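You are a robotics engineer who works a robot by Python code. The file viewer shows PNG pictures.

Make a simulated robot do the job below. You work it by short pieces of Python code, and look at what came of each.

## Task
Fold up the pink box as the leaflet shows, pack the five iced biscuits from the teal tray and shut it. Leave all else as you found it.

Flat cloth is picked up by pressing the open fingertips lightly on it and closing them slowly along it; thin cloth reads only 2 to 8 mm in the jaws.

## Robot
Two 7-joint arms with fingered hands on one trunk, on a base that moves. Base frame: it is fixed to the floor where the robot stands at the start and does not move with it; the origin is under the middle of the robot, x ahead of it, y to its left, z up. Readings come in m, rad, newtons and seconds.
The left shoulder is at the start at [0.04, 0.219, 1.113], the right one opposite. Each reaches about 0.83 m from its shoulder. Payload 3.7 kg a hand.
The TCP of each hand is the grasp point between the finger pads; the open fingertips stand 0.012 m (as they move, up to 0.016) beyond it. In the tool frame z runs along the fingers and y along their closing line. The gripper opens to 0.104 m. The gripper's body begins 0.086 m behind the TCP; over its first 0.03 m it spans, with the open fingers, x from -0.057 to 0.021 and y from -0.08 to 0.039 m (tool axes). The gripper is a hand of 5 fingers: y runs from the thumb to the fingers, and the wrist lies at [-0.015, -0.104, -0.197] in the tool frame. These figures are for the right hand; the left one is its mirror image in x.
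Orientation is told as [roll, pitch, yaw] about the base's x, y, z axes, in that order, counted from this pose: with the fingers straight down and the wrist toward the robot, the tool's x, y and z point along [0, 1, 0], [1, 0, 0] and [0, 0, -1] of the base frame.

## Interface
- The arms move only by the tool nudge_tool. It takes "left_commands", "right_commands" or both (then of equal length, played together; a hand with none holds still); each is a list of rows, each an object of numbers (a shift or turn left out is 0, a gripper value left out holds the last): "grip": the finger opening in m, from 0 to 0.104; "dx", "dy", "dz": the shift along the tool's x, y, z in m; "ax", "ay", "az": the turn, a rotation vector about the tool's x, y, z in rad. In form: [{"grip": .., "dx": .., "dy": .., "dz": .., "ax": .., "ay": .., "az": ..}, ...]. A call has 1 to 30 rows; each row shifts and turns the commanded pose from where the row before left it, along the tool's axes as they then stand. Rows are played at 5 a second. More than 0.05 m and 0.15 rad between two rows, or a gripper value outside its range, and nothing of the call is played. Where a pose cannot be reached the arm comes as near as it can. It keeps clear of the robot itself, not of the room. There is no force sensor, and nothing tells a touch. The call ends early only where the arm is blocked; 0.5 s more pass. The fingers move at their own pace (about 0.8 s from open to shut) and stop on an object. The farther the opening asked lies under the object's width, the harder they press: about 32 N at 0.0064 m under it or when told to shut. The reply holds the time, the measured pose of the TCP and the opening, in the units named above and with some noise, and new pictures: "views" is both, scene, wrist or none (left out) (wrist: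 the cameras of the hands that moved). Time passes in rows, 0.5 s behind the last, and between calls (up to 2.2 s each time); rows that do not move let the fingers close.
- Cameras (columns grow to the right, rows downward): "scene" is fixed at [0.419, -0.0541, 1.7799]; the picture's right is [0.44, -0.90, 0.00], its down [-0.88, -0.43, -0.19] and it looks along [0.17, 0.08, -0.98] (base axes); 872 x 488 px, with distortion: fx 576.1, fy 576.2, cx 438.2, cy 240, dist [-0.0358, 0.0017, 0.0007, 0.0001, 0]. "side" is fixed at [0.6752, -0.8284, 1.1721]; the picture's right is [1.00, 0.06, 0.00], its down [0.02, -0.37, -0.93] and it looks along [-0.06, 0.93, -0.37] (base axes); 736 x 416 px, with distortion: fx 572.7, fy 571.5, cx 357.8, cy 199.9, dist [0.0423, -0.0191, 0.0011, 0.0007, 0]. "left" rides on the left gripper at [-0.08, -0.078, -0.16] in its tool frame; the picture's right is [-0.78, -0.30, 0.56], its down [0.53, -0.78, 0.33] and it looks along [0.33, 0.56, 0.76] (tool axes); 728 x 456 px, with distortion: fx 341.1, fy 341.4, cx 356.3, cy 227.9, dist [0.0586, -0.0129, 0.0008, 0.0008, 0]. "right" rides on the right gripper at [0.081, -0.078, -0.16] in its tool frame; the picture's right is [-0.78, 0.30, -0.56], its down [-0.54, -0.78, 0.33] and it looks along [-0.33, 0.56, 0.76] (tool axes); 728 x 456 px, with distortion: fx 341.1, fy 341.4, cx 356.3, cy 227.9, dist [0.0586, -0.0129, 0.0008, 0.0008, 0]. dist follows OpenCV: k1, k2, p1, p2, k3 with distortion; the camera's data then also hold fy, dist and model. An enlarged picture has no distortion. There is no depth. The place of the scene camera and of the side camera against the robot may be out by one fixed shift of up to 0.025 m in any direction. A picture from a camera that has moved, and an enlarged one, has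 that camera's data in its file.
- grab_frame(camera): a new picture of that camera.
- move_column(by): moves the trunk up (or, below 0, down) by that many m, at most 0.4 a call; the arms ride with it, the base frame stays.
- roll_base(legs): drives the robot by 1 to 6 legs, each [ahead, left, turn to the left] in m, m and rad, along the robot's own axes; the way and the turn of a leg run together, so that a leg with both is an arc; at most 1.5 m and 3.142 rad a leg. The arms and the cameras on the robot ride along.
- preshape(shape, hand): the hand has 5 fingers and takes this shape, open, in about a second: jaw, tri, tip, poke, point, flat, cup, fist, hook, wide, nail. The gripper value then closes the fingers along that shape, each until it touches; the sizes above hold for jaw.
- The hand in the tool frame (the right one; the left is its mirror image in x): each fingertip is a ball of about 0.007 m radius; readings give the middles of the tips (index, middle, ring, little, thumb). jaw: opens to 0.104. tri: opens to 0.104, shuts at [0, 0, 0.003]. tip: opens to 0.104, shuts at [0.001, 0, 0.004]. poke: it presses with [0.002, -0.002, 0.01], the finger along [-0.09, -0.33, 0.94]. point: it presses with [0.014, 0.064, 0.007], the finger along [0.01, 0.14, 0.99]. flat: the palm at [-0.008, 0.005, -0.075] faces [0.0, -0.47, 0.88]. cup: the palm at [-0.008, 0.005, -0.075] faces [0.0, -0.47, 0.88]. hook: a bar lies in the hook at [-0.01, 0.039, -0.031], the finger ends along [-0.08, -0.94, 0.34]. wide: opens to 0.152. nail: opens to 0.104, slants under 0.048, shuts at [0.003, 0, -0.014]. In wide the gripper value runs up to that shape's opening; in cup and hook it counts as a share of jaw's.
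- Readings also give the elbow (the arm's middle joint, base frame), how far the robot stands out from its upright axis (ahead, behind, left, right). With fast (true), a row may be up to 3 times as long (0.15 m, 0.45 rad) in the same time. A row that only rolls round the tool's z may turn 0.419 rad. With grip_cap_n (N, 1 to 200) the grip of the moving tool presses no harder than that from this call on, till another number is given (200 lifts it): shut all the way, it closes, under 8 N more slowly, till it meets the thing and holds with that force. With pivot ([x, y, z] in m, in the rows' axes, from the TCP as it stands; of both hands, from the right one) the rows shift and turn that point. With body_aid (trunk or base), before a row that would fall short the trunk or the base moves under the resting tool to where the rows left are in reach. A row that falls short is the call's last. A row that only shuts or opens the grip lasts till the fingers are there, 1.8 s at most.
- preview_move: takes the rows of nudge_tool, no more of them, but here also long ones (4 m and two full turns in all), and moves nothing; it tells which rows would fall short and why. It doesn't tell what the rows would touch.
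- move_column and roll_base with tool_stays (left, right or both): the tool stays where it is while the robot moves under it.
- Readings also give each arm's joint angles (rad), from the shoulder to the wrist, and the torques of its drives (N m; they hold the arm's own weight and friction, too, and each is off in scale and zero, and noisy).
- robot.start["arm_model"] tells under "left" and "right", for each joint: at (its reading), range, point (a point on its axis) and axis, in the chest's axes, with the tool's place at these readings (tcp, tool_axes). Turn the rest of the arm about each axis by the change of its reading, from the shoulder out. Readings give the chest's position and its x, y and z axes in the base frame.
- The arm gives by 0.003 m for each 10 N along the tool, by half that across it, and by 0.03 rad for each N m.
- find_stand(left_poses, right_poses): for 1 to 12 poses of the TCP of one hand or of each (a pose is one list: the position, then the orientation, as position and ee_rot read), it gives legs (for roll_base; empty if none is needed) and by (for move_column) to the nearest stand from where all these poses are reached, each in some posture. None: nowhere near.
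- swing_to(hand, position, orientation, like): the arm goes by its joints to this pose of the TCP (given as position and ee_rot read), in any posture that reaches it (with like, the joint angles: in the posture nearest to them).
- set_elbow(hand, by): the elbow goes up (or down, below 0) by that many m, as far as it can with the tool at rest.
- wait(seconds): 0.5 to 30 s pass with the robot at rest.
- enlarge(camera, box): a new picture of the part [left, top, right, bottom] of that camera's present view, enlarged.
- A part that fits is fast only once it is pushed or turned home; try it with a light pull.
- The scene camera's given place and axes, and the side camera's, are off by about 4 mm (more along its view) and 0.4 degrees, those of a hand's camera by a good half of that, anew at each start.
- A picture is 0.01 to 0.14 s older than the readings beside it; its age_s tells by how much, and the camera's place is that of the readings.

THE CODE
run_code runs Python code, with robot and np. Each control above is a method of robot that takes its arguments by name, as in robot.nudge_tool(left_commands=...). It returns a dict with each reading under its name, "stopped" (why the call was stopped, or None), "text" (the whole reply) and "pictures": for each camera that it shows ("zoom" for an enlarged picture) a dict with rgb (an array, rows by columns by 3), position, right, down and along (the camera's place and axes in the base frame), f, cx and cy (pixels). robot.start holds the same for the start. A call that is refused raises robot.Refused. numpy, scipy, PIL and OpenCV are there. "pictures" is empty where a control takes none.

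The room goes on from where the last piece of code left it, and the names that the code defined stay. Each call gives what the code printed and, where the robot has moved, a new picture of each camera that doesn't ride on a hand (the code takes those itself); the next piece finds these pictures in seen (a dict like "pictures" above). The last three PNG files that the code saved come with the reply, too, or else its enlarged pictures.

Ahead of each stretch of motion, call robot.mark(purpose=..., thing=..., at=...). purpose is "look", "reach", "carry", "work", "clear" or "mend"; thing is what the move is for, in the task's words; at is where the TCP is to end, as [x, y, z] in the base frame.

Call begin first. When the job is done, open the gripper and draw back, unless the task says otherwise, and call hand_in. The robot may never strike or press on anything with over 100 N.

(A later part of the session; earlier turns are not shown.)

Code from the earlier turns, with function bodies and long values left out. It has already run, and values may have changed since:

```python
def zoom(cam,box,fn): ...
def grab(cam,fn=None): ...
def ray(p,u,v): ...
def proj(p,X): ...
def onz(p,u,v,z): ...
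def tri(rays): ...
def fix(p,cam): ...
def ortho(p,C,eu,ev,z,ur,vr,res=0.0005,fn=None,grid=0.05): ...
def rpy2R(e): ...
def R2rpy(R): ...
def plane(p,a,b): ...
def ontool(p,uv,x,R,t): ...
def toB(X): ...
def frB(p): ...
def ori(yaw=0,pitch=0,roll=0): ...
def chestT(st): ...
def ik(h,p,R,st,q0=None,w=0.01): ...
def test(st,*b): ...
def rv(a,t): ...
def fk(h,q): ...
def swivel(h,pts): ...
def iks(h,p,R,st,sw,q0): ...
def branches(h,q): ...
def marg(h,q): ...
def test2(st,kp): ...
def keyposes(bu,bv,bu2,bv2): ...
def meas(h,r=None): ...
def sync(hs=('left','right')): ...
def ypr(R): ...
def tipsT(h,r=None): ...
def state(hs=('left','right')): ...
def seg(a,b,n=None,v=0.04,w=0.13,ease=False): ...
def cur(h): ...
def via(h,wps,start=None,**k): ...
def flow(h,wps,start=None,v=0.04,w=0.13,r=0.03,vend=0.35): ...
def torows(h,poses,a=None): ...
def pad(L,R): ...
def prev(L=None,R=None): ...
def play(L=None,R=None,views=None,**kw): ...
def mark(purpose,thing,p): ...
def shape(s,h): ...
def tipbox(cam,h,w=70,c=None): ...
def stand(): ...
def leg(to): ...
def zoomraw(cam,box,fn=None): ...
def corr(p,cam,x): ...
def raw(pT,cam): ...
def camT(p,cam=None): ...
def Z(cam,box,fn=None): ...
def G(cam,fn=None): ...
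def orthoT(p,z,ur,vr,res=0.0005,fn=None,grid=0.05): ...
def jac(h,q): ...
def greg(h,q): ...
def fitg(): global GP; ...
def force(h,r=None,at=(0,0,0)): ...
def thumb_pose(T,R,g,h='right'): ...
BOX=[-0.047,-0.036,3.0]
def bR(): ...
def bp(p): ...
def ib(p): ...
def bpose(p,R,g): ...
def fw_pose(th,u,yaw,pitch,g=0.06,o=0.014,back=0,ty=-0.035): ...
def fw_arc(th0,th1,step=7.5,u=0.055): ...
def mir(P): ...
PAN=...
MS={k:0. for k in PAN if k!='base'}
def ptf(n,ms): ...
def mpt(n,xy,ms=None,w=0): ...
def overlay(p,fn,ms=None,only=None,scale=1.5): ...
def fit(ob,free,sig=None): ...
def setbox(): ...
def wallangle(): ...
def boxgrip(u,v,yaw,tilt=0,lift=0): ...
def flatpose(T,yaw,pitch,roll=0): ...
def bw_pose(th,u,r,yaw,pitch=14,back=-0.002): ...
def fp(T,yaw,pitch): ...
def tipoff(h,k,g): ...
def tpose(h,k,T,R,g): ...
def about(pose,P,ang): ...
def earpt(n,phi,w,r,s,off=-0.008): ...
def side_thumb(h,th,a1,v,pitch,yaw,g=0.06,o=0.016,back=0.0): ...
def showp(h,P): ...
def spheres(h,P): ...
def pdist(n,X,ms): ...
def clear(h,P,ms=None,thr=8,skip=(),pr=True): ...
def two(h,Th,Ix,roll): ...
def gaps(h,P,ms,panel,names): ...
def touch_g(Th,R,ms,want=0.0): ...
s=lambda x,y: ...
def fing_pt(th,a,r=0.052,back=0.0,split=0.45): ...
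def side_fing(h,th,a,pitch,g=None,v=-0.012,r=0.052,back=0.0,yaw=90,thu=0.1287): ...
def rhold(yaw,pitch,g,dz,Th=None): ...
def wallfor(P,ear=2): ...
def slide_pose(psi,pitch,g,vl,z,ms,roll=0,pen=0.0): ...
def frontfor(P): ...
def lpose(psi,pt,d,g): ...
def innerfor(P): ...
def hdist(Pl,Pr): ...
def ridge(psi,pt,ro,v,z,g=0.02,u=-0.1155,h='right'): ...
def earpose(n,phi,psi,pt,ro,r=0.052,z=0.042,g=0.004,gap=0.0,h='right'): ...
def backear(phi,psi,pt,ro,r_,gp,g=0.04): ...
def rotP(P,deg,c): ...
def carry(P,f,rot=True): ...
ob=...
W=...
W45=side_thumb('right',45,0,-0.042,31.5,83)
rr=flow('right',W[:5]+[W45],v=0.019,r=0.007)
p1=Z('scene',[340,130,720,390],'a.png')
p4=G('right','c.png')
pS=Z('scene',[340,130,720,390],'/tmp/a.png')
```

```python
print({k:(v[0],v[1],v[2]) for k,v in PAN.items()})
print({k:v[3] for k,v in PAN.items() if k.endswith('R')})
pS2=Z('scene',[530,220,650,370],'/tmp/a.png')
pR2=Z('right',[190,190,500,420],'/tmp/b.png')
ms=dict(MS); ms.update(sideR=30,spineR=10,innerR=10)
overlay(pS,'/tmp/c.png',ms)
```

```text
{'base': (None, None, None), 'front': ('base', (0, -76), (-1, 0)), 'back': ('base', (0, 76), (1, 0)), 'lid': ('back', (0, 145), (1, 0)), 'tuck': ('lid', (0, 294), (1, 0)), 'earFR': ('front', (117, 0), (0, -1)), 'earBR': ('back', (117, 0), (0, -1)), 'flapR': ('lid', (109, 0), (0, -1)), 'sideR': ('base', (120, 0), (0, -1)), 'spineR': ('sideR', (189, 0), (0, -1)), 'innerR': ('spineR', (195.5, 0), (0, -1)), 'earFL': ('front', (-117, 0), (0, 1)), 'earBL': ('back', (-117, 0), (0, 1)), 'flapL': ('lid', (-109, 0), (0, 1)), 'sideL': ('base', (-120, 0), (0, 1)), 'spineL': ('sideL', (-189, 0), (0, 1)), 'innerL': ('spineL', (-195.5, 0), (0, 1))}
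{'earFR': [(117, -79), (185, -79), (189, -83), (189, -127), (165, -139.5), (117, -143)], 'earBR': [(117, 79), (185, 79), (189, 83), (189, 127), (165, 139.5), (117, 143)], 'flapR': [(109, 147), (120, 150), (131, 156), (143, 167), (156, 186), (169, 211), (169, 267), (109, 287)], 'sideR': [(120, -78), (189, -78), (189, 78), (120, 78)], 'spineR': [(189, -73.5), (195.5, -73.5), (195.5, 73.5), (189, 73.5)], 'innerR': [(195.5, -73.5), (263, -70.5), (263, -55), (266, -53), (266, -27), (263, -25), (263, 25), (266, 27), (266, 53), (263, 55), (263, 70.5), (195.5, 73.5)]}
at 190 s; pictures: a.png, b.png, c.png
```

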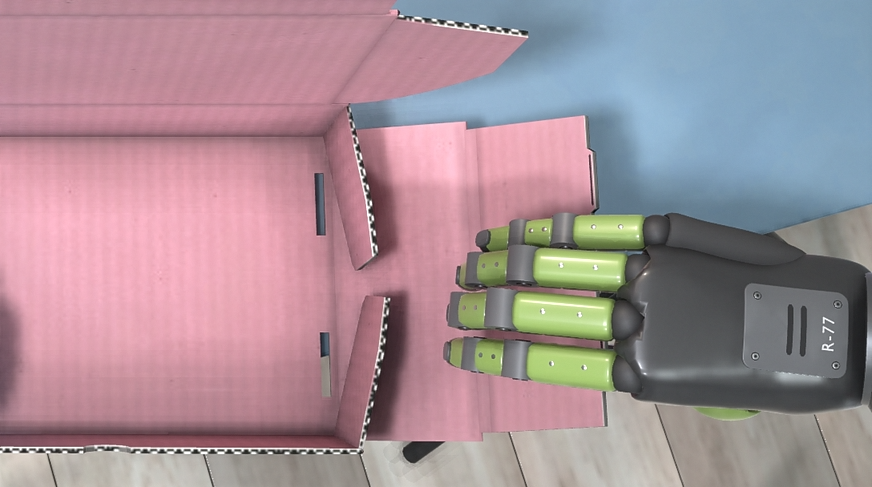

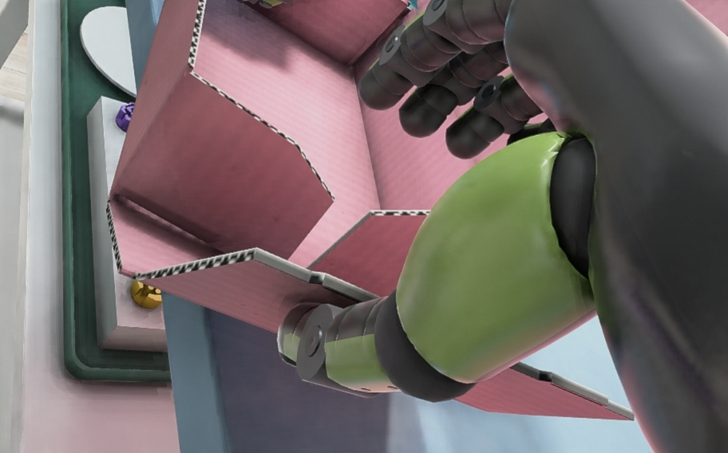

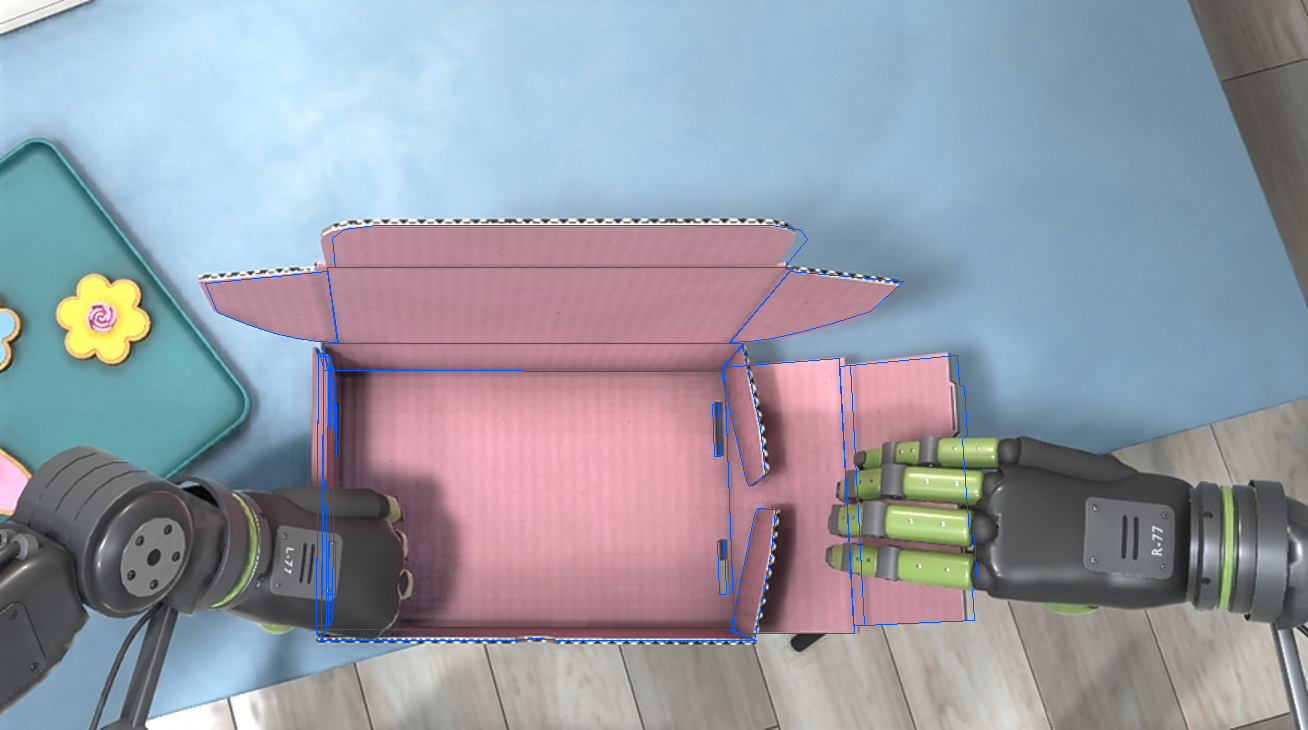

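```python
MS.update(sideR=30,spineR=10,innerR=10)
ob=[(pS2,(466,122),'sideR',(189,78)),(pS2,(483,441),'sideR',(189,-78)),(pS2,(585,116),'innerR',(263,70.5)),(pS2,(606,426),'innerR',(263,-70.5)),
(pS2,(527,34),'flapR',(169,267)),(pS,(134,186),'flapL',(-169,267)),(pS2,(368,297),'earFR',(189,-127)),(pS2,(359,268),'earBR',(189,127)),(pS2,(362,451),'front',(117,-145)),
(pS2,(320,204),'base',(114,40)),(pS2,(326,364),'base',(114,-40)),(pS,(211,426),'front',(-117,-145))]
fit(ob,['u','v','z','yaw','ry','sideR','spineR','earFR','earBR','front','back'])
overlay(pS2,'/tmp/a.png'); overlay(pR2,'/tmp/b.png')
```

```text
{'u': -217.4, 'v': -88.7, 'z': 1.2, 'yaw': -15.7, 'ry': -1.6, 'sideR': 26.0, 'spineR': 22.8, 'earFR': 83.6, 'earBR': 86.5, 'front': 84.6, 'back': 86.2} res mm [0.4 1.3 1.  1.1 1.2 1.7 0.8 4.2 0.8 0.7 0.3 0.9]
at 190 s; pictures: a.png, b.png
```

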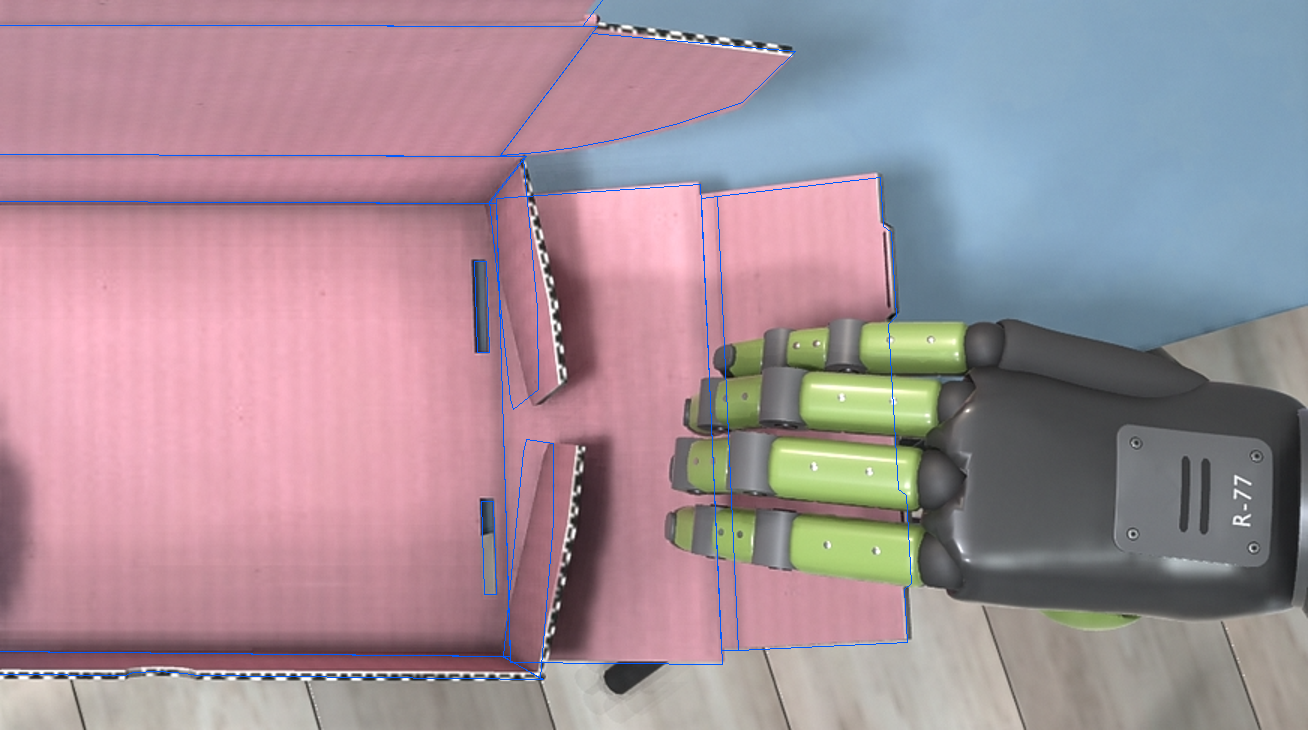

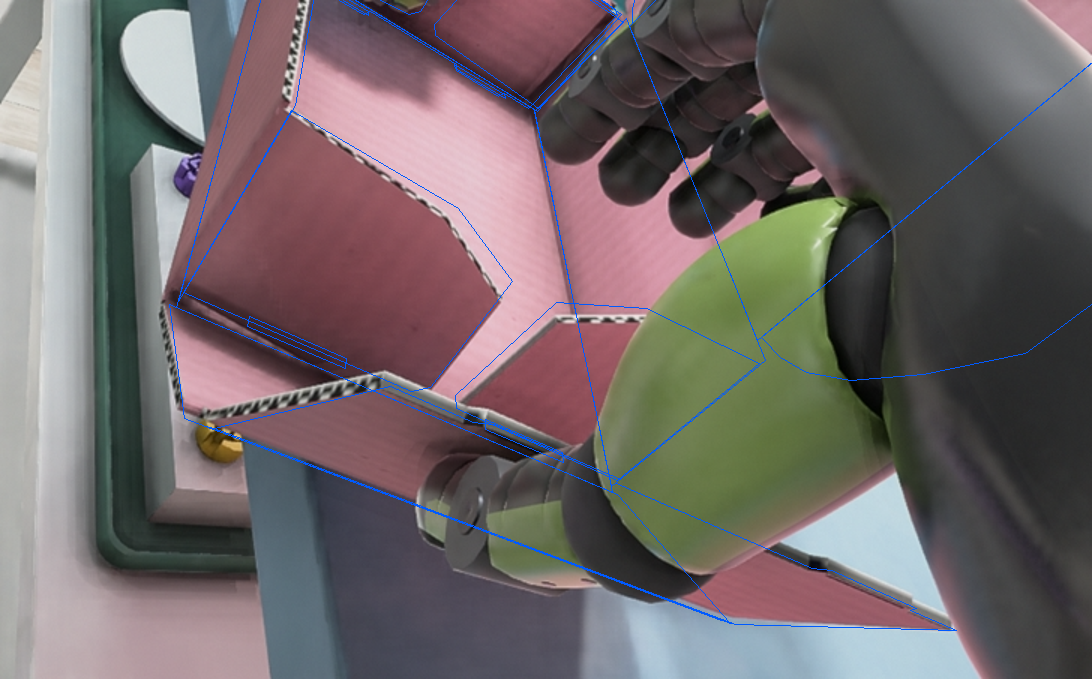

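```python
ob=[(pS2,(466,122),'sideR',(189,78)),(pS2,(483,441),'sideR',(189,-78)),(pS2,(585,116),'innerR',(263,70.5)),(pS2,(606,426),'innerR',(263,-70.5)),
(pS2,(527,34),'flapR',(169,267)),(pS,(134,186),'flapL',(-169,267)),(pS2,(368,297),'earFR',(189,-83)),(pS2,(359,268),'earBR',(189,83)),(pS2,(362,451),'front',(117,-145)),
(pS2,(388,298),'earFR',(189,-127)),(pS2,(376,255),'earBR',(189,127)),
(pS2,(320,204),'base',(114,40)),(pS2,(326,364),'base',(114,-40)),(pS,(211,426),'front',(-117,-145)),
(pR2,(120,272),'sideR',(189,-78)),(pR2,(256,250),'innerR',(263,-70.5)),(pR2,(332,198),'earFR',(189,-127)),(pR2,(634,420),'innerR',(263,70.5)),(pR2,(372,213),'earBR',(189,127))]
MS['innerR']=14
fit(ob,['u','v','z','yaw','ry','sideR','spineR','earFR','earBR','front','back'])
print(BOX)
```

```text
{'u': -217.3, 'v': -88.5, 'z': 0.3, 'yaw': -15.8, 'ry': -1.7, 'sideR': 26.9, 'spineR': 17.9, 'earFR': 76.4, 'earBR': 80.0, 'front': 84.3, 'back': 86.0} res mm [0.4 1.8 1.  1.5 1.1 1.  0.4 1.5 1.3 0.9 1.  0.7 0.4 0.8 1.5 1.4 2.8 1.1 1.7]
[-0.21875283653428715, -0.08883668221269952, -15.19522621076426]
at 190 s; pictures: none, as the robot has not moved
```

```python
from scipy.optimize import brentq
MS0=dict(MS); MS.update(ry=0,z=0); setbox()
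def msR(th,a,**k):
    m=dict(MS); m.update(sideR=th,spineR=a*0.55,innerR=a*0.45); m.update(k); return m
def thumb_on(th,a,pitch,yaw,g,v,z,h='right',gap=0.0):
    m=msR(th,a); R=ori(yaw,pitch)
    us=np.arange(0.30,0.05,-0.0005)
    for u in us:
        P=tpose(h,'thumb',[u,v,z],R,g)
        if gaps(h,P,m,'innerR',['thumb'])['thumb']<=gap: return P
def show(P,m,h='right'):
    nm,X,r=spheres(h,P); t={k:np.round(ib(X[nm.index(k+'Tip')])*1e3) for k in ('thumb','index','middle','ring','little')}
    print(t,'wristT',np.round(P[0]+P[1]@np.array([-0.015,-0.104,-0.197]),3)); clear(h,P,m)
P0=cur('right'); show(P0,dict(MS0))
Q=[]
for th,a,pt,yw,g,v,z in [(27,30,15,81,0.055,-0.038,0.075),(27,30,0,79,0.055,-0.033,0.070),(27,30,-10,78,0.058,-0.03,0.066),(36,24,-10,78,0.072,-0.03,0.068),(45,20,-9,78,0.072,-0.03,0.072),(55,20,3,80,0.066,-0.033,0.092)]:
    P=thumb_on(th,a,pt,yw,g,v,z); print(th,a,pt); show(P,msR(th,a)); Q.append(P)
L=via('right',Q,v=0.02,w=0.1); print(len(L)); prev(None,L)
for i,w in enumerate(W): print(i,np.round(ib(w[0]),3),ypr(w[1]),w[2])
```

```text
{'thumb': array([215., -41.,  85.]), 'index': array([151., -39., 123.]), 'middle': array([153., -22., 123.]), 'ring': array([156.,  -7., 127.]), 'little': array([163.,   8., 138.])} wristT [ 0.134 -0.233  1.042]
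    innerR:thumb1 -3
27 30 15
{'thumb': array([224., -38.,  75.]), 'index': array([157., -33.,  92.]), 'middle': array([160., -17.,  92.]), 'ring': array([162.,  -1.,  96.]), 'little': array([167.,  14., 108.])} wristT [ 0.102 -0.222  1.072]
    innerR:thumb1 0
27 30 0
{'thumb': array([231., -33.,  70.]), 'index': array([162., -26.,  69.]), 'middle': array([165.,  -9.,  69.]), 'ring': array([167.,   7.,  73.]), 'little': array([169.,  22.,  85.])} wristT [ 0.065 -0.201  1.092]
    innerR:thumb2 0
27 30 -10
{'thumb': array([235., -30.,  66.]), 'index': array([164., -21.,  52.]), 'middle': array([168.,  -4.,  52.]), 'ring': array([170.,  12.,  56.]), 'little': array([170.,  27.,  68.])} wristT [ 0.036 -0.183  1.096]
    innerR:thumb2 -0
36 24 -10
{'thumb': array([233., -30.,  68.]), 'index': array([149., -18.,  52.]), 'middle': array([152.,  -2.,  52.]), 'ring': array([154.,  14.,  56.]), 'little': array([154.,  30.,  67.])} wristT [ 0.028 -0.179  1.097]
    earFR:index1 -0, innerR:thumb2 -0
45 20 -9
{'thumb': array([222., -30.,  72.]), 'index': array([138., -18.,  57.]), 'middle': array([141.,  -1.,  57.]), 'ring': array([143.,  14.,  61.]), 'little': array([143.,  30.,  73.])} wristT [ 0.021 -0.178  1.101]
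    earFR:index1 -5, earBR:ring1 5, innerR:thumb3 -0
55 20 3
{'thumb': array([187., -33.,  92.]), 'index': array([107., -25.,  95.]), 'middle': array([110.,  -8.,  95.]), 'ring': array([112.,   8.,  99.]), 'little': array([114.,  23., 111.])} wristT [ 0.027 -0.19   1.11 ]
    innerR:thumb2 -0
13
every row is in reach
right fingertips at the last pose, as now bent (base frame): [[0.528, -0.204, 0.914], [0.545, -0.199, 0.914], [0.561, -0.195, 0.918], [0.574, -0.19, 0.93], [0.554, -0.275, 0.911]]
0 [ 0.226 -0.037  0.008] [67.8 35.   0. ] 0.06
1 [ 0.224 -0.037  0.032] [67.8 34.2  0. ] 0.06
2 [ 0.217 -0.037  0.056] [67.8 33.4  0. ] 0.06
3 [ 0.207 -0.037  0.078] [67.8 32.7  0. ] 0.06
4 [ 0.193 -0.037  0.098] [67.8 31.9  0. ] 0.06
5 [ 0.177 -0.037  0.115] [67.8 31.1  0. ] 0.06
6 [ 0.16  -0.037  0.128] [67.8 30.3  0. ] 0.06
7 [ 0.14  -0.038  0.139] [67.8 29.6  0. ] 0.06
8 [ 0.119 -0.038  0.146] [67.8 28.8  0. ] 0.06
9 [ 0.097 -0.038  0.149] [67.8 28.   0. ] 0.06
10 [ 0.081 -0.038  0.149] [67.8 28.   0. ] 0.06
11 [ 0.067 -0.038  0.145] [67.8 28.   0. ] 0.06
12 [ 0.053 -0.038  0.138] [67.8 28.   0. ] 0.06
13 [ 0.042 -0.038  0.127] [67.8 28.   0. ] 0.06
14 [ 0.035 -0.039  0.117] [67.8 28.   0. ] 0.06
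at 190 s; pictures: scene, side
```

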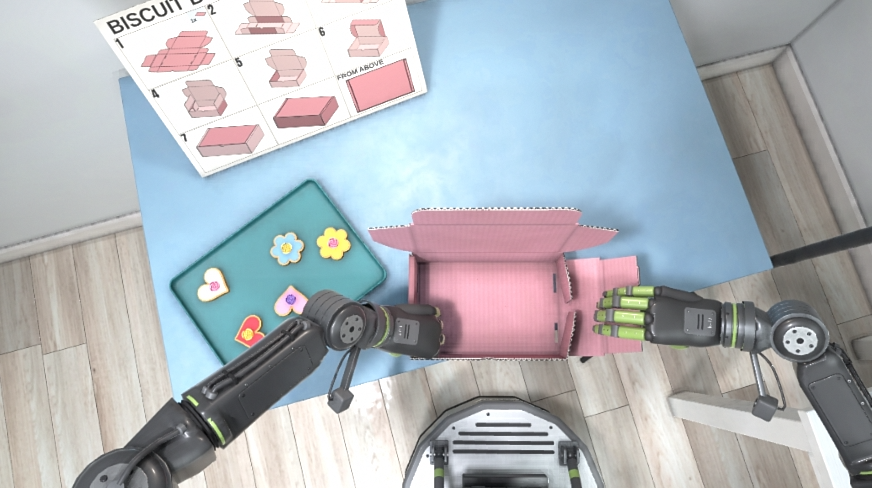

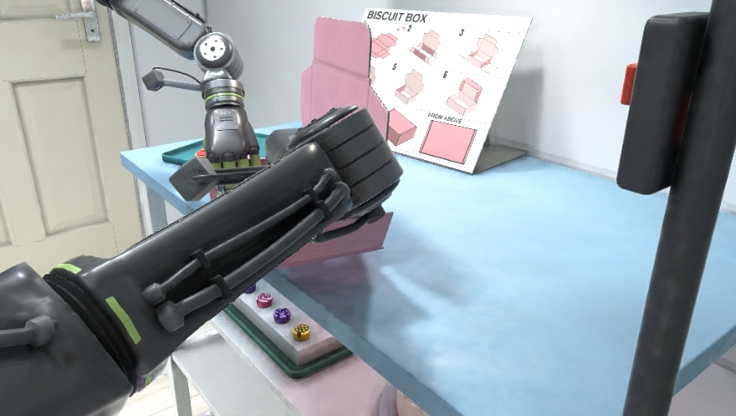

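```python
Q=[]
for th,a,pt,yw,g,v,z in [(27,30,15,84,0.06,-0.033,0.074),(27,30,2,85,0.066,-0.024,0.068),(27,30,-8,86,0.072,-0.02,0.065),(30,28,-8,86,0.10,-0.02,0.069),(45,20,-9,86,0.092,-0.02,0.074),(53,20,-2,86,0.08,-0.022,0.086),(62,20,14,86,0.066,-0.026,0.105)]:
    P=thumb_on(th,a,pt,yw,g,v,z); print(th,a,pt); show(P,msR(th,a)); Q.append(P)
L=via('right',Q,v=0.02,w=0.1); print(len(L)); prev(None,L)
```

```text
27 30 15
{'thumb': array([224., -33.,  74.]), 'index': array([151., -31.,  92.]), 'middle': array([153., -15.,  92.]), 'ring': array([155.,   1.,  96.]), 'little': array([159.,  17., 108.])} wristT [ 0.103 -0.21   1.071]
    innerR:thumb2 -0
27 30 2
{'thumb': array([231., -24.,  68.]), 'index': array([150., -23.,  70.]), 'middle': array([152.,  -6.,  70.]), 'ring': array([152.,  10.,  74.]), 'little': array([153.,  25.,  86.])} wristT [ 0.07  -0.185  1.087]
    innerR:thumb2 -0
27 30 -8
{'thumb': array([235., -20.,  65.]), 'index': array([149., -20.,  52.]), 'middle': array([150.,  -3.,  52.]), 'ring': array([150.,  13.,  56.]), 'little': array([148.,  29.,  68.])} wristT [ 0.039 -0.168  1.093]
    earFR:index1 1, innerR:thumb2 -0
30 28 -8
{'thumb': array([238., -20.,  69.]), 'index': array([125., -18.,  52.]), 'middle': array([126.,  -1.,  52.]), 'ring': array([125.,  15.,  56.]), 'little': array([124.,  31.,  68.])} wristT [ 0.029 -0.165  1.095]
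    earFR:indexTip -1, earBR:littleTip -6, innerR:thumb2 -0
45 20 -9
{'thumb': array([225., -20.,  74.]), 'index': array([120., -19.,  56.]), 'middle': array([121.,  -2.,  56.]), 'ring': array([120.,  14.,  60.]), 'little': array([119.,  30.,  72.])} wristT [ 0.017 -0.161  1.101]
    earFR:indexTip 4, earBR:ringTip -0, innerR:thumb3 0
53 20 -2
{'thumb': array([199., -22.,  86.]), 'index': array([104., -21.,  82.]), 'middle': array([105.,  -4.,  82.]), 'ring': array([105.,  12.,  86.]), 'little': array([105.,  27.,  98.])} wristT [ 0.02  -0.166  1.109]
    innerR:thumb2 -0
62 20 14
{'thumb': array([168., -26., 105.]), 'index': array([ 90., -27., 124.]), 'middle': array([ 91., -10., 124.]), 'ring': array([ 92.,   6., 128.]), 'little': array([ 95.,  22., 140.])} wristT [ 0.047 -0.183  1.105]
    innerR:thumb1 0
15
every row is in reach
right fingertips at the last pose, as now bent (base frame): [[0.52, -0.189, 0.942], [0.536, -0.183, 0.942], [0.552, -0.178, 0.946], [0.566, -0.173, 0.958], [0.553, -0.256, 0.925]]
at 190 s; pictures: scene, side
```

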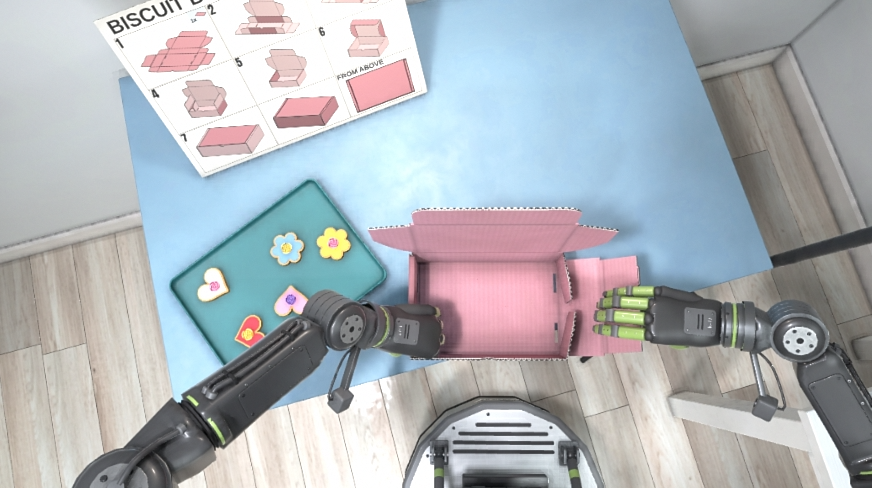

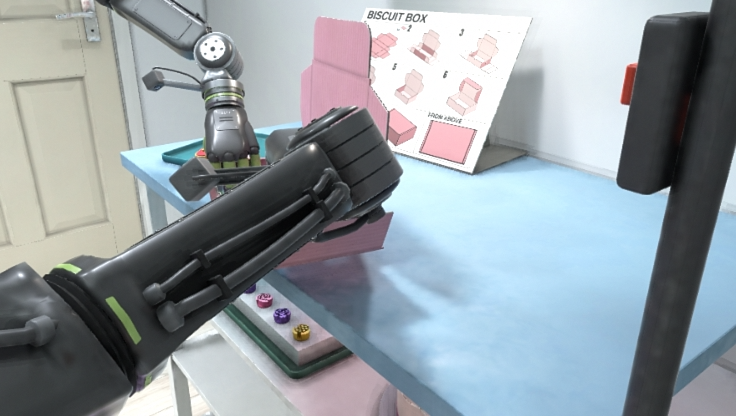

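```python
mark('work','right ears and side wall of the pink box',Q[4][0])
L=via('right',Q[:3],v=0.025,w=0.11)+seg(Q[2],Q[3],3)+seg(Q[3],Q[4],3)
r=play(None,L); state(); print(force('right'),force('left'))
pS=Z('scene',[340,130,720,390],'/tmp/a.png')
pD=Z('side',[200,100,560,400],'/tmp/b.png')
pR=G('right','/tmp/c.png')
```

```text
t 193.5 stopped None base [-0.2505 -0.5479] hd -15.6 chest z 1.2118
left p [-0.3424 -0.1159  0.8329] ypr [-111.4   -1.7   -0.3] dev mm [ 3.6 -1.9  9.9] deg 0.47 grip 0.0056 jaw
   q [1.405, 0.986, -1.943, 1.733, 2.056, -0.778, -1.274] tq [5.44, 0.17, -0.3, -0.17, -1.22, 0.76, -0.45] elb [-0.6452 -0.202   1.1742]
   tips [[-6.8, 6.5, 2.0], [10.7, 5.9, 1.8], [26.5, 6.0, -2.3], [43.2, 15.1, -13.3], [-2.6, -12.2, 2.7]]
right p [-0.0529 -0.1509  0.8886] ypr [69.8 -9.   0.2] dev mm [ 3.2  0.1 -1.5] deg 0.49 grip 0.093 jaw
   q [0.883, 0.571, -0.986, 1.733, 1.286, -1.384, -0.559] tq [12.33, -0.35, 4.99, 3.41, 0.49, 0.91, -0.01] elb [ 0.1798 -0.4008  1.0486]
   tips [[5.9, 51.3, 5.0], [-11.5, 52.7, 3.7], [-27.0, 50.6, -0.1], [-42.3, 49.3, -14.2], [0.6, -45.7, 4.0]]
[ 3.1 -1.5  3.4] [-4.  -2.8 24. ]
at 193 s; pictures: scene, side, a.png, b.png, c.png
```

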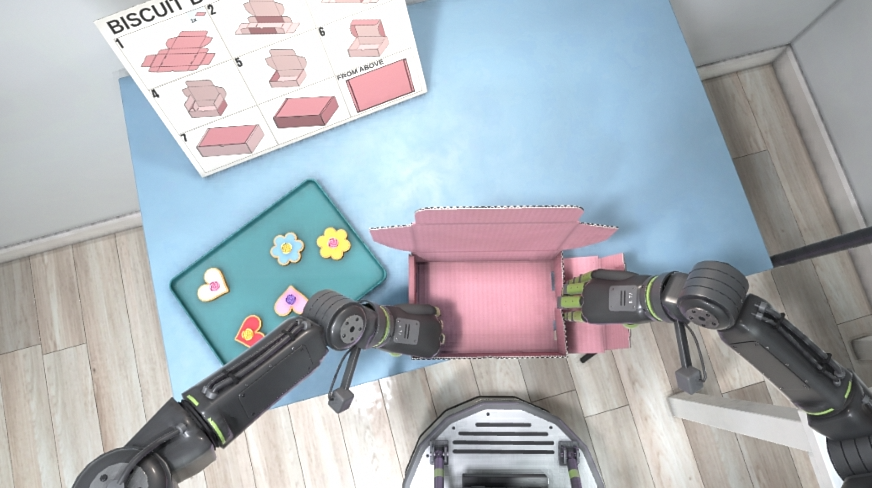

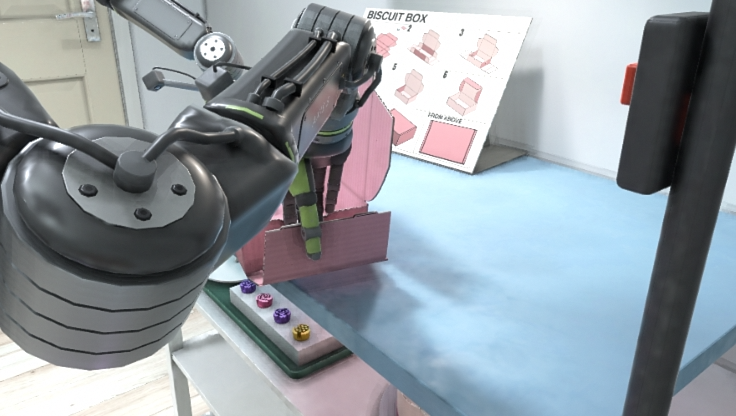

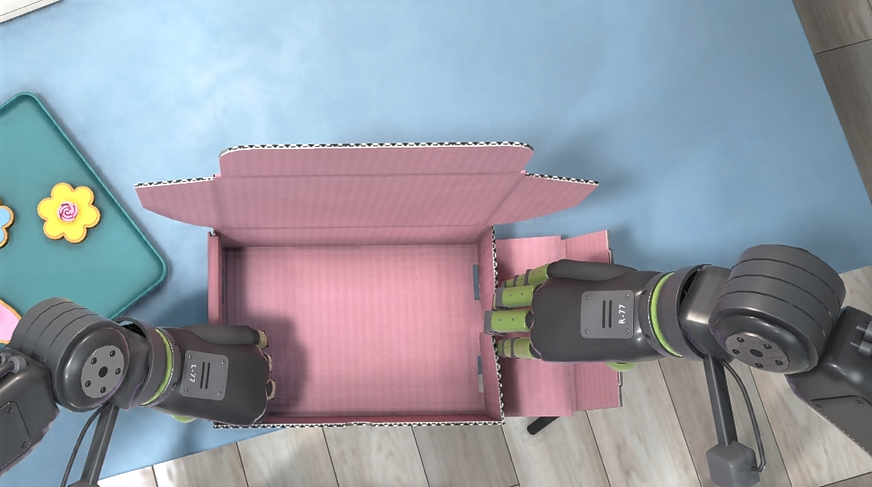

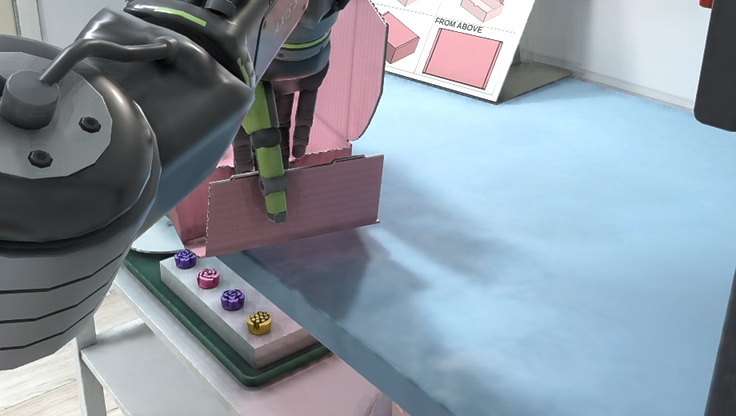

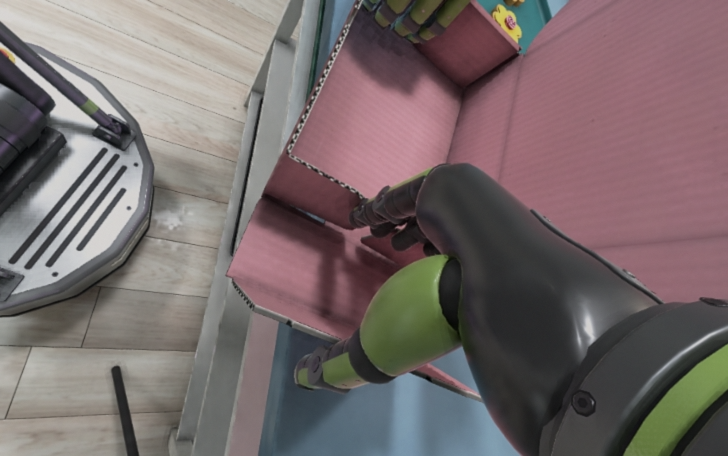

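```python
ob=[(pS,(561,236),'sideR',(189,78)),(pS,(571,416),'sideR',(189,-78)),(pS,(608,230),'innerR',(263,70.5)),(pS,(622,406),'innerR',(263,-70.5)),
(pS,(598,184),'flapR',(169,267)),(pS,(136,187),'flapL',(-169,267)),(pS,(502,423),'front',(117,-145)),(pS,(213,427),'front',(-117,-145)),
(pS,(476,282),'base',(114,40)),(pS,(480,374),'base',(114,-40)),
(pD,(383,155),'innerR',(263,70.5)),(pD,(210,182),'innerR',(263,-70.5)),(pD,(377,222),'innerR',(195.5,73.5)),(pD,(207,254),'innerR',(195.5,-73.5)),
(pR,(228,275),'sideR',(189,-78)),(pR,(252,309),'innerR',(263,-70.5)),(pR,(264,195),'sideR',(120,-78))]
MS.update(innerR=20,earFR=90,earBR=90)
fit(ob,['u','v','yaw','ry','sideR','spineR','front','back'])
overlay(pS,'/tmp/a.png'); overlay(pD,'/tmp/b.png'); overlay(pR,'/tmp/c.png')
```

```text
{'u': -218.4, 'v': -85.9, 'yaw': -14.8, 'ry': -0.2, 'sideR': 18.9, 'spineR': 37.6, 'front': 84.1, 'back': 86.3} res mm [0.4 0.8 0.7 1.6 1.3 1.4 1.2 0.9 0.6 0.7 1.  1.7 1.4 0.6 0.4 2.3 0.3]
at 193 s; pictures: a.png, b.png, c.png
```

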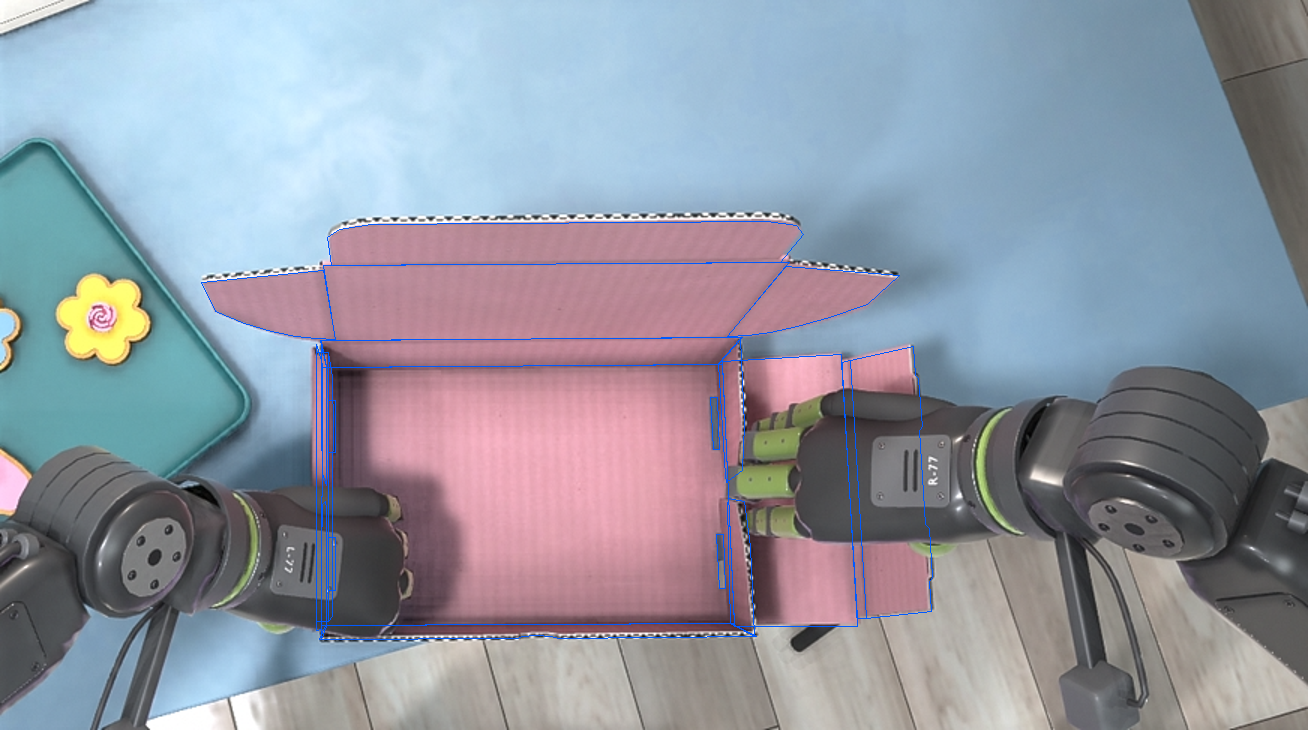

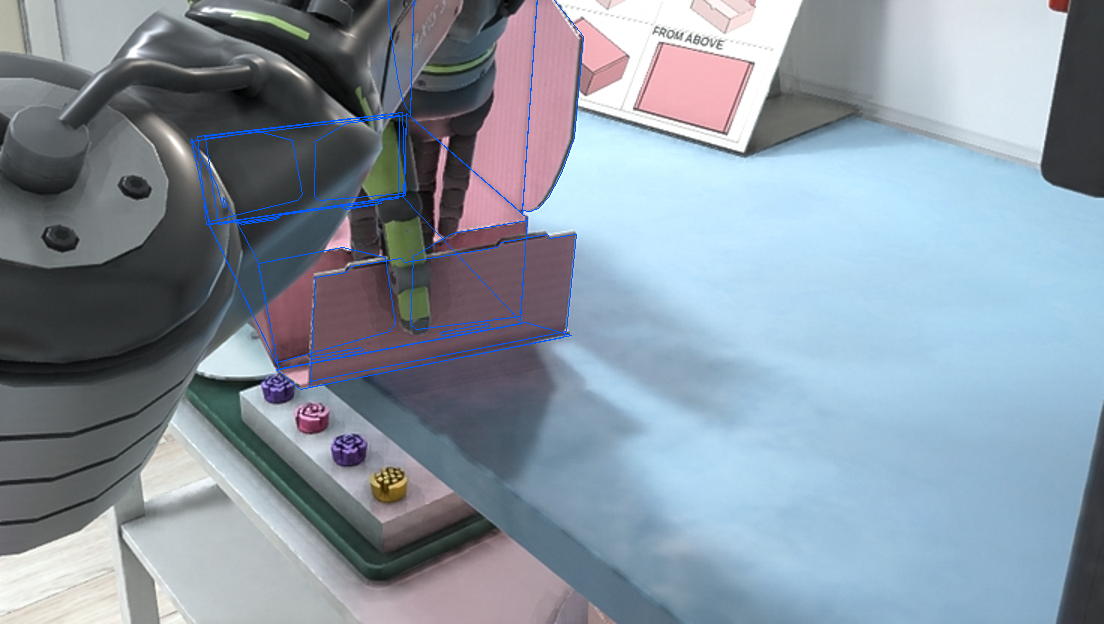

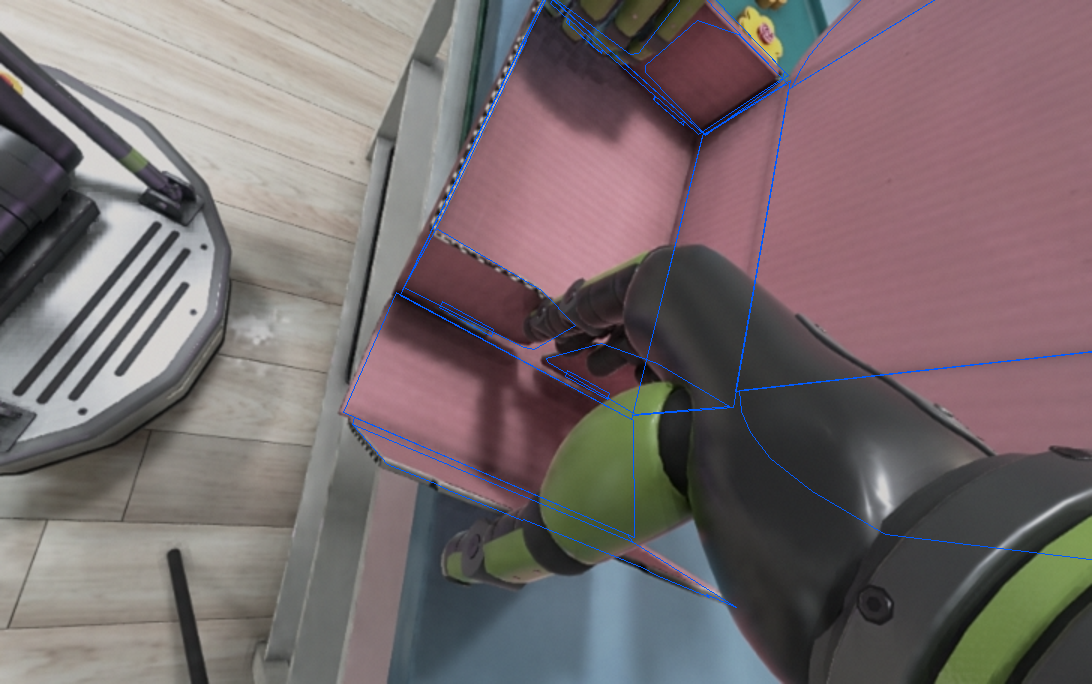

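```python
MS['ry']=0; setbox()
def wall_a(P,th,a0=30,h='right'):
    nm,X,r=spheres(h,P); k=[i for i,n in enumerate(nm) if n.startswith(('thumb2','thumb3','palm'))]
    best=a0
    for a in np.arange(125,a0,-1.0):
        if (pdist('innerR',X[k],msR(th,a))-r[k]*1e3).min()<0: return a+1
    return best
def ear_u(pt,yw,g,v,z,ear=91):
    R=ori(yw,pt); m=msR(20,50,earFR=ear,earBR=ear)
    for u in np.arange(0.22,0.10,-0.0005):
        P=bpose([u,v,z],R,g); nm,X,r=spheres('right',P); k=[i for i,n in enumerate(nm) if n.startswith(('index','ring','little'))]
        if max((pdist(e,X[k],m)-r[k]*1e3).min() for e in ('earFR','earBR'))<0: return P
print(np.round(ib(cur('right')[0]),4),ypr(bR().T@cur('right')[1]))
for th,pt,z in [(19,-2,0.038),(19,3,0.038),(30,0,0.051),(42,0,0.063),(50,0,0.069)]:
    for g in (0.07,0.06,0.05,0.04,0.03):
        P=ear_u(pt,85,g,-0.015,z)
        if P is None: continue
        a=wall_a(P,th); m=msR(th,a); nm,X,r=spheres('right',P)
        print(th,pt,z,'g',g,'u %.3f'%ib(P[0])[0],'a',a,gaps('right',P,m,'innerR',['thumbTip','thumb2','thumb3','palm','index','middle']),'tips',np.round(ib(X[nm.index('thumbTip')])*1e3),np.round(ib(X[nm.index('indexTip')])*1e3))
```

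```text
[ 0.1735 -0.0214  0.0686] [85. -9.  0.]
19 -2 0.038 g 0.07 u 0.172 a 75.0 {'thumbTip': np.float64(17.7), 'thumb2': np.float64(15.6), 'thumb3': np.float64(0.2), 'palm': np.float64(17.0), 'index': np.float64(33.9), 'middle': np.float64(32.5)} tips [214. -19.  36.] [130. -17.  33.]
19 -2 0.038 g 0.06 u 0.169 a 78.0 {'thumbTip': np.float64(10.1), 'thumb2': np.float64(13.6), 'thumb3': np.float64(0.2), 'palm': np.float64(16.8), 'index': np.float64(33.1), 'middle': np.float64(32.0)} tips [206. -18.  36.] [131. -18.  33.]
19 -2 0.038 g 0.05 u 0.166 a 81.0 {'thumbTip': np.float64(2.6), 'thumb2': np.float64(7.8), 'thumb3': np.float64(0.3), 'palm': np.float64(16.8), 'index': np.float64(32.5), 'middle': np.float64(31.5)} tips [198. -18.  36.] [133. -18.  33.]
19 -2 0.038 g 0.04 u 0.163 a 84.0 {'thumbTip': np.float64(-4.9), 'thumb2': np.float64(2.0), 'thumb3': np.float64(0.5), 'palm': np.float64(17.0), 'index': np.float64(32.0), 'middle': np.float64(31.1)} tips [190. -17.  36.] [135. -19.  33.]
19 -2 0.038 g 0.03 u 0.159 a 97.0 {'thumbTip': np.float64(-6.1), 'thumb2': np.float64(0.1), 'thumb3': np.float64(12.1), 'palm': np.float64(15.2), 'index': np.float64(22.2), 'middle': np.float64(21.4)} tips [182. -17.  36.] [137. -19.  33.]
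19 3 0.038 g 0.07 u 0.170 a 73.0 {'thumbTip': np.float64(14.9), 'thumb2': np.float64(15.7), 'thumb3': np.float64(0.1), 'palm': np.float64(15.8), 'index': np.float64(32.7), 'middle': np.float64(31.5)} tips [212. -19.  33.] [127. -17.  36.]
19 3 0.038 g 0.06 u 0.166 a 77.0 {'thumbTip': np.float64(6.9), 'thumb2': np.float64(11.5), 'thumb3': np.float64(0.8), 'palm': np.float64(15.4), 'index': np.float64(31.2), 'middle': np.float64(30.3)} tips [203. -18.  33.] [129. -18.  36.]
19 3 0.038 g 0.05 u 0.163 a 80.0 {'thumbTip': np.float64(-1.2), 'thumb2': np.float64(5.1), 'thumb3': np.float64(0.4), 'palm': np.float64(15.6), 'index': np.float64(31.1), 'middle': np.float64(30.3)} tips [195. -18.  33.] [130. -18.  36.]
19 3 0.038 g 0.04 u 0.159 a 88.0 {'thumbTip': np.float64(-7.0), 'thumb2': np.float64(0.1), 'thumb3': np.float64(5.6), 'palm': np.float64(15.6), 'index': np.float64(26.4), 'middle': np.float64(26.2)} tips [186. -17.  34.] [131. -19.  35.]
19 3 0.038 g 0.03 u 0.155 a 107.0 {'thumbTip': np.float64(-3.2), 'thumb2': np.float64(0.1), 'thumb3': np.float64(24.4), 'palm': np.float64(17.2), 'index': np.float64(14.1), 'middle': np.float64(13.4)} tips [178. -17.  34.] [133. -19.  35.]
30 0 0.051 g 0.07 u 0.169 a 60.0 {'thumbTip': np.float64(20.4), 'thumb2': np.float64(16.4), 'thumb3': np.float64(0.6), 'palm': np.float64(16.9), 'index': np.float64(33.4), 'middle': np.float64(32.0)} tips [212. -19.  48.] [127. -17.  47.]
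30 0 0.051 g 0.06 u 0.165 a 64.0 {'thumbTip': np.float64(12.1), 'thumb2': np.float64(14.9), 'thumb3': np.float64(0.8), 'palm': np.float64(16.5), 'index': np.float64(32.3), 'middle': np.float64(31.2)} tips [203. -18.  48.] [128. -18.  47.]
30 0 0.051 g 0.05 u 0.161 a 68.0 {'thumbTip': np.float64(3.2), 'thumb2': np.float64(8.3), 'thumb3': np.float64(0.7), 'palm': np.float64(16.6), 'index': np.float64(31.9), 'middle': np.float64(31.0)} tips [193. -18.  48.] [128. -18.  47.]
30 0 0.051 g 0.04 u 0.157 a 71.0 {'thumbTip': np.float64(-5.3), 'thumb2': np.float64(1.6), 'thumb3': np.float64(0.0), 'palm': np.float64(17.3), 'index': np.float64(32.3), 'middle': np.float64(31.5)} tips [184. -17.  48.] [129. -19.  47.]
30 0 0.051 g 0.03 u 0.152 a 88.0 {'thumbTip': np.float64(-5.5), 'thumb2': np.float64(0.4), 'thumb3': np.float64(15.7), 'palm': np.float64(15.6), 'index': np.float64(19.8), 'middle': np.float64(19.4)} tips [175. -17.  48.] [130. -19.  47.]
42 0 0.063 g 0.07 u 0.164 a 45.0 {'thumbTip': np.float64(23.9), 'thumb2': np.float64(17.0), 'thumb3': np.float64(0.9), 'palm': np.float64(17.0), 'index': np.float64(33.1), 'middle': np.float64(31.7)} tips [207. -19.  60.] [122. -17.  59.]
42 0 0.063 g 0.06 u 0.159 a 49.0 {'thumbTip': np.float64(14.7), 'thumb2': np.float64(14.7), 'thumb3': np.float64(0.1), 'palm': np.float64(16.9), 'index': np.float64(33.1), 'middle': np.float64(31.8)} tips [197. -18.  60.] [122. -18.  59.]
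42 0 0.063 g 0.05 u 0.154 a 54.0 {'thumbTip': np.float64(5.4), 'thumb2': np.float64(10.0), 'thumb3': np.float64(0.6), 'palm': np.float64(16.5), 'index': np.float64(31.9), 'middle': np.float64(30.8)} tips [187. -18.  60.] [122. -18.  59.]
42 0 0.063 g 0.04 u 0.149 a 58.0 {'thumbTip': np.float64(-3.9), 'thumb2': np.float64(2.7), 'thumb3': np.float64(0.2), 'palm': np.float64(17.0), 'index': np.float64(32.0), 'middle': np.float64(31.2)} tips [177. -17.  60.] [122. -19.  59.]
42 0 0.063 g 0.03 u 0.144 a 73.0 {'thumbTip': np.float64(-6.1), 'thumb2': np.float64(0.2), 'thumb3': np.float64(13.1), 'palm': np.float64(15.4), 'index': np.float64(21.5), 'middle': np.float64(20.9)} tips [167. -17.  60.] [122. -19.  59.]
at 193 s; pictures: none, as the robot has not moved
```

```python
D=[bpose([0.174,-0.018,0.036],ori(85,-2),0.085),bpose([0.167,-0.018,0.040],ori(85,-1),0.058),bpose([0.160,-0.018,0.049],ori(85,0),0.046),bpose([0.154,-0.018,0.057],ori(85,0),0.044),bpose([0.147,-0.018,0.065],ori(85,0),0.044)]
mark('work','right side wall of the pink box',D[-1][0])
L=seg(cur('right'),D[0],3,ease=True)+seg(D[0],D[1],2)+D[2:]
r=play(None,L,grip_cap_n=20); state(); print(force('right'),force('left'))
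pS=Z('scene',[340,130,720,390],'/tmp/a.png')
pD=Z('side',[200,100,560,400],'/tmp/b.png')
pR=G('right','/tmp/c.png')
```

```text
t 195.6 stopped None base [-0.2505 -0.5479] hd -15.6 chest z 1.2116
left p [-0.3424 -0.1159  0.8329] ypr [-111.4   -1.7   -0.3] dev mm [ 3.6 -1.9  9.9] deg 0.47 grip 0.0056 jaw
   q [1.403, 0.984, -1.943, 1.731, 2.056, -0.778, -1.276] tq [5.46, 0.15, -0.41, -0.26, -1.28, 0.8, -0.43] elb [-0.6452 -0.202   1.1742]
   tips [[-6.8, 6.5, 2.0], [10.7, 5.9, 1.8], [26.5, 6.0, -2.3], [43.2, 15.1, -13.3], [-2.6, -12.2, 2.7]]
right p [-0.0766 -0.1416  0.8843] ypr [69.8 -0.2  0. ] dev mm [ 4.3 -0.7 -2.2] deg 0.41 grip 0.0362 jaw
   q [0.826, 0.567, -0.958, 1.709, 1.344, -1.248, -0.632] tq [12.76, -0.42, 5.37, 4.37, 0.65, 1.13, 0.09] elb [ 0.1785 -0.4089  1.031 ]
   tips [[5.8, 25.3, 4.7], [-10.8, 27.2, 3.4], [-26.5, 23.3, -0.3], [-43.6, 29.7, -11.8], [-0.4, -24.5, 3.3]]
[ 3.6 -1.6  1.4] [-4.  -2.9 24.3]
at 196 s; pictures: scene, side, a.png, b.png, c.png
```

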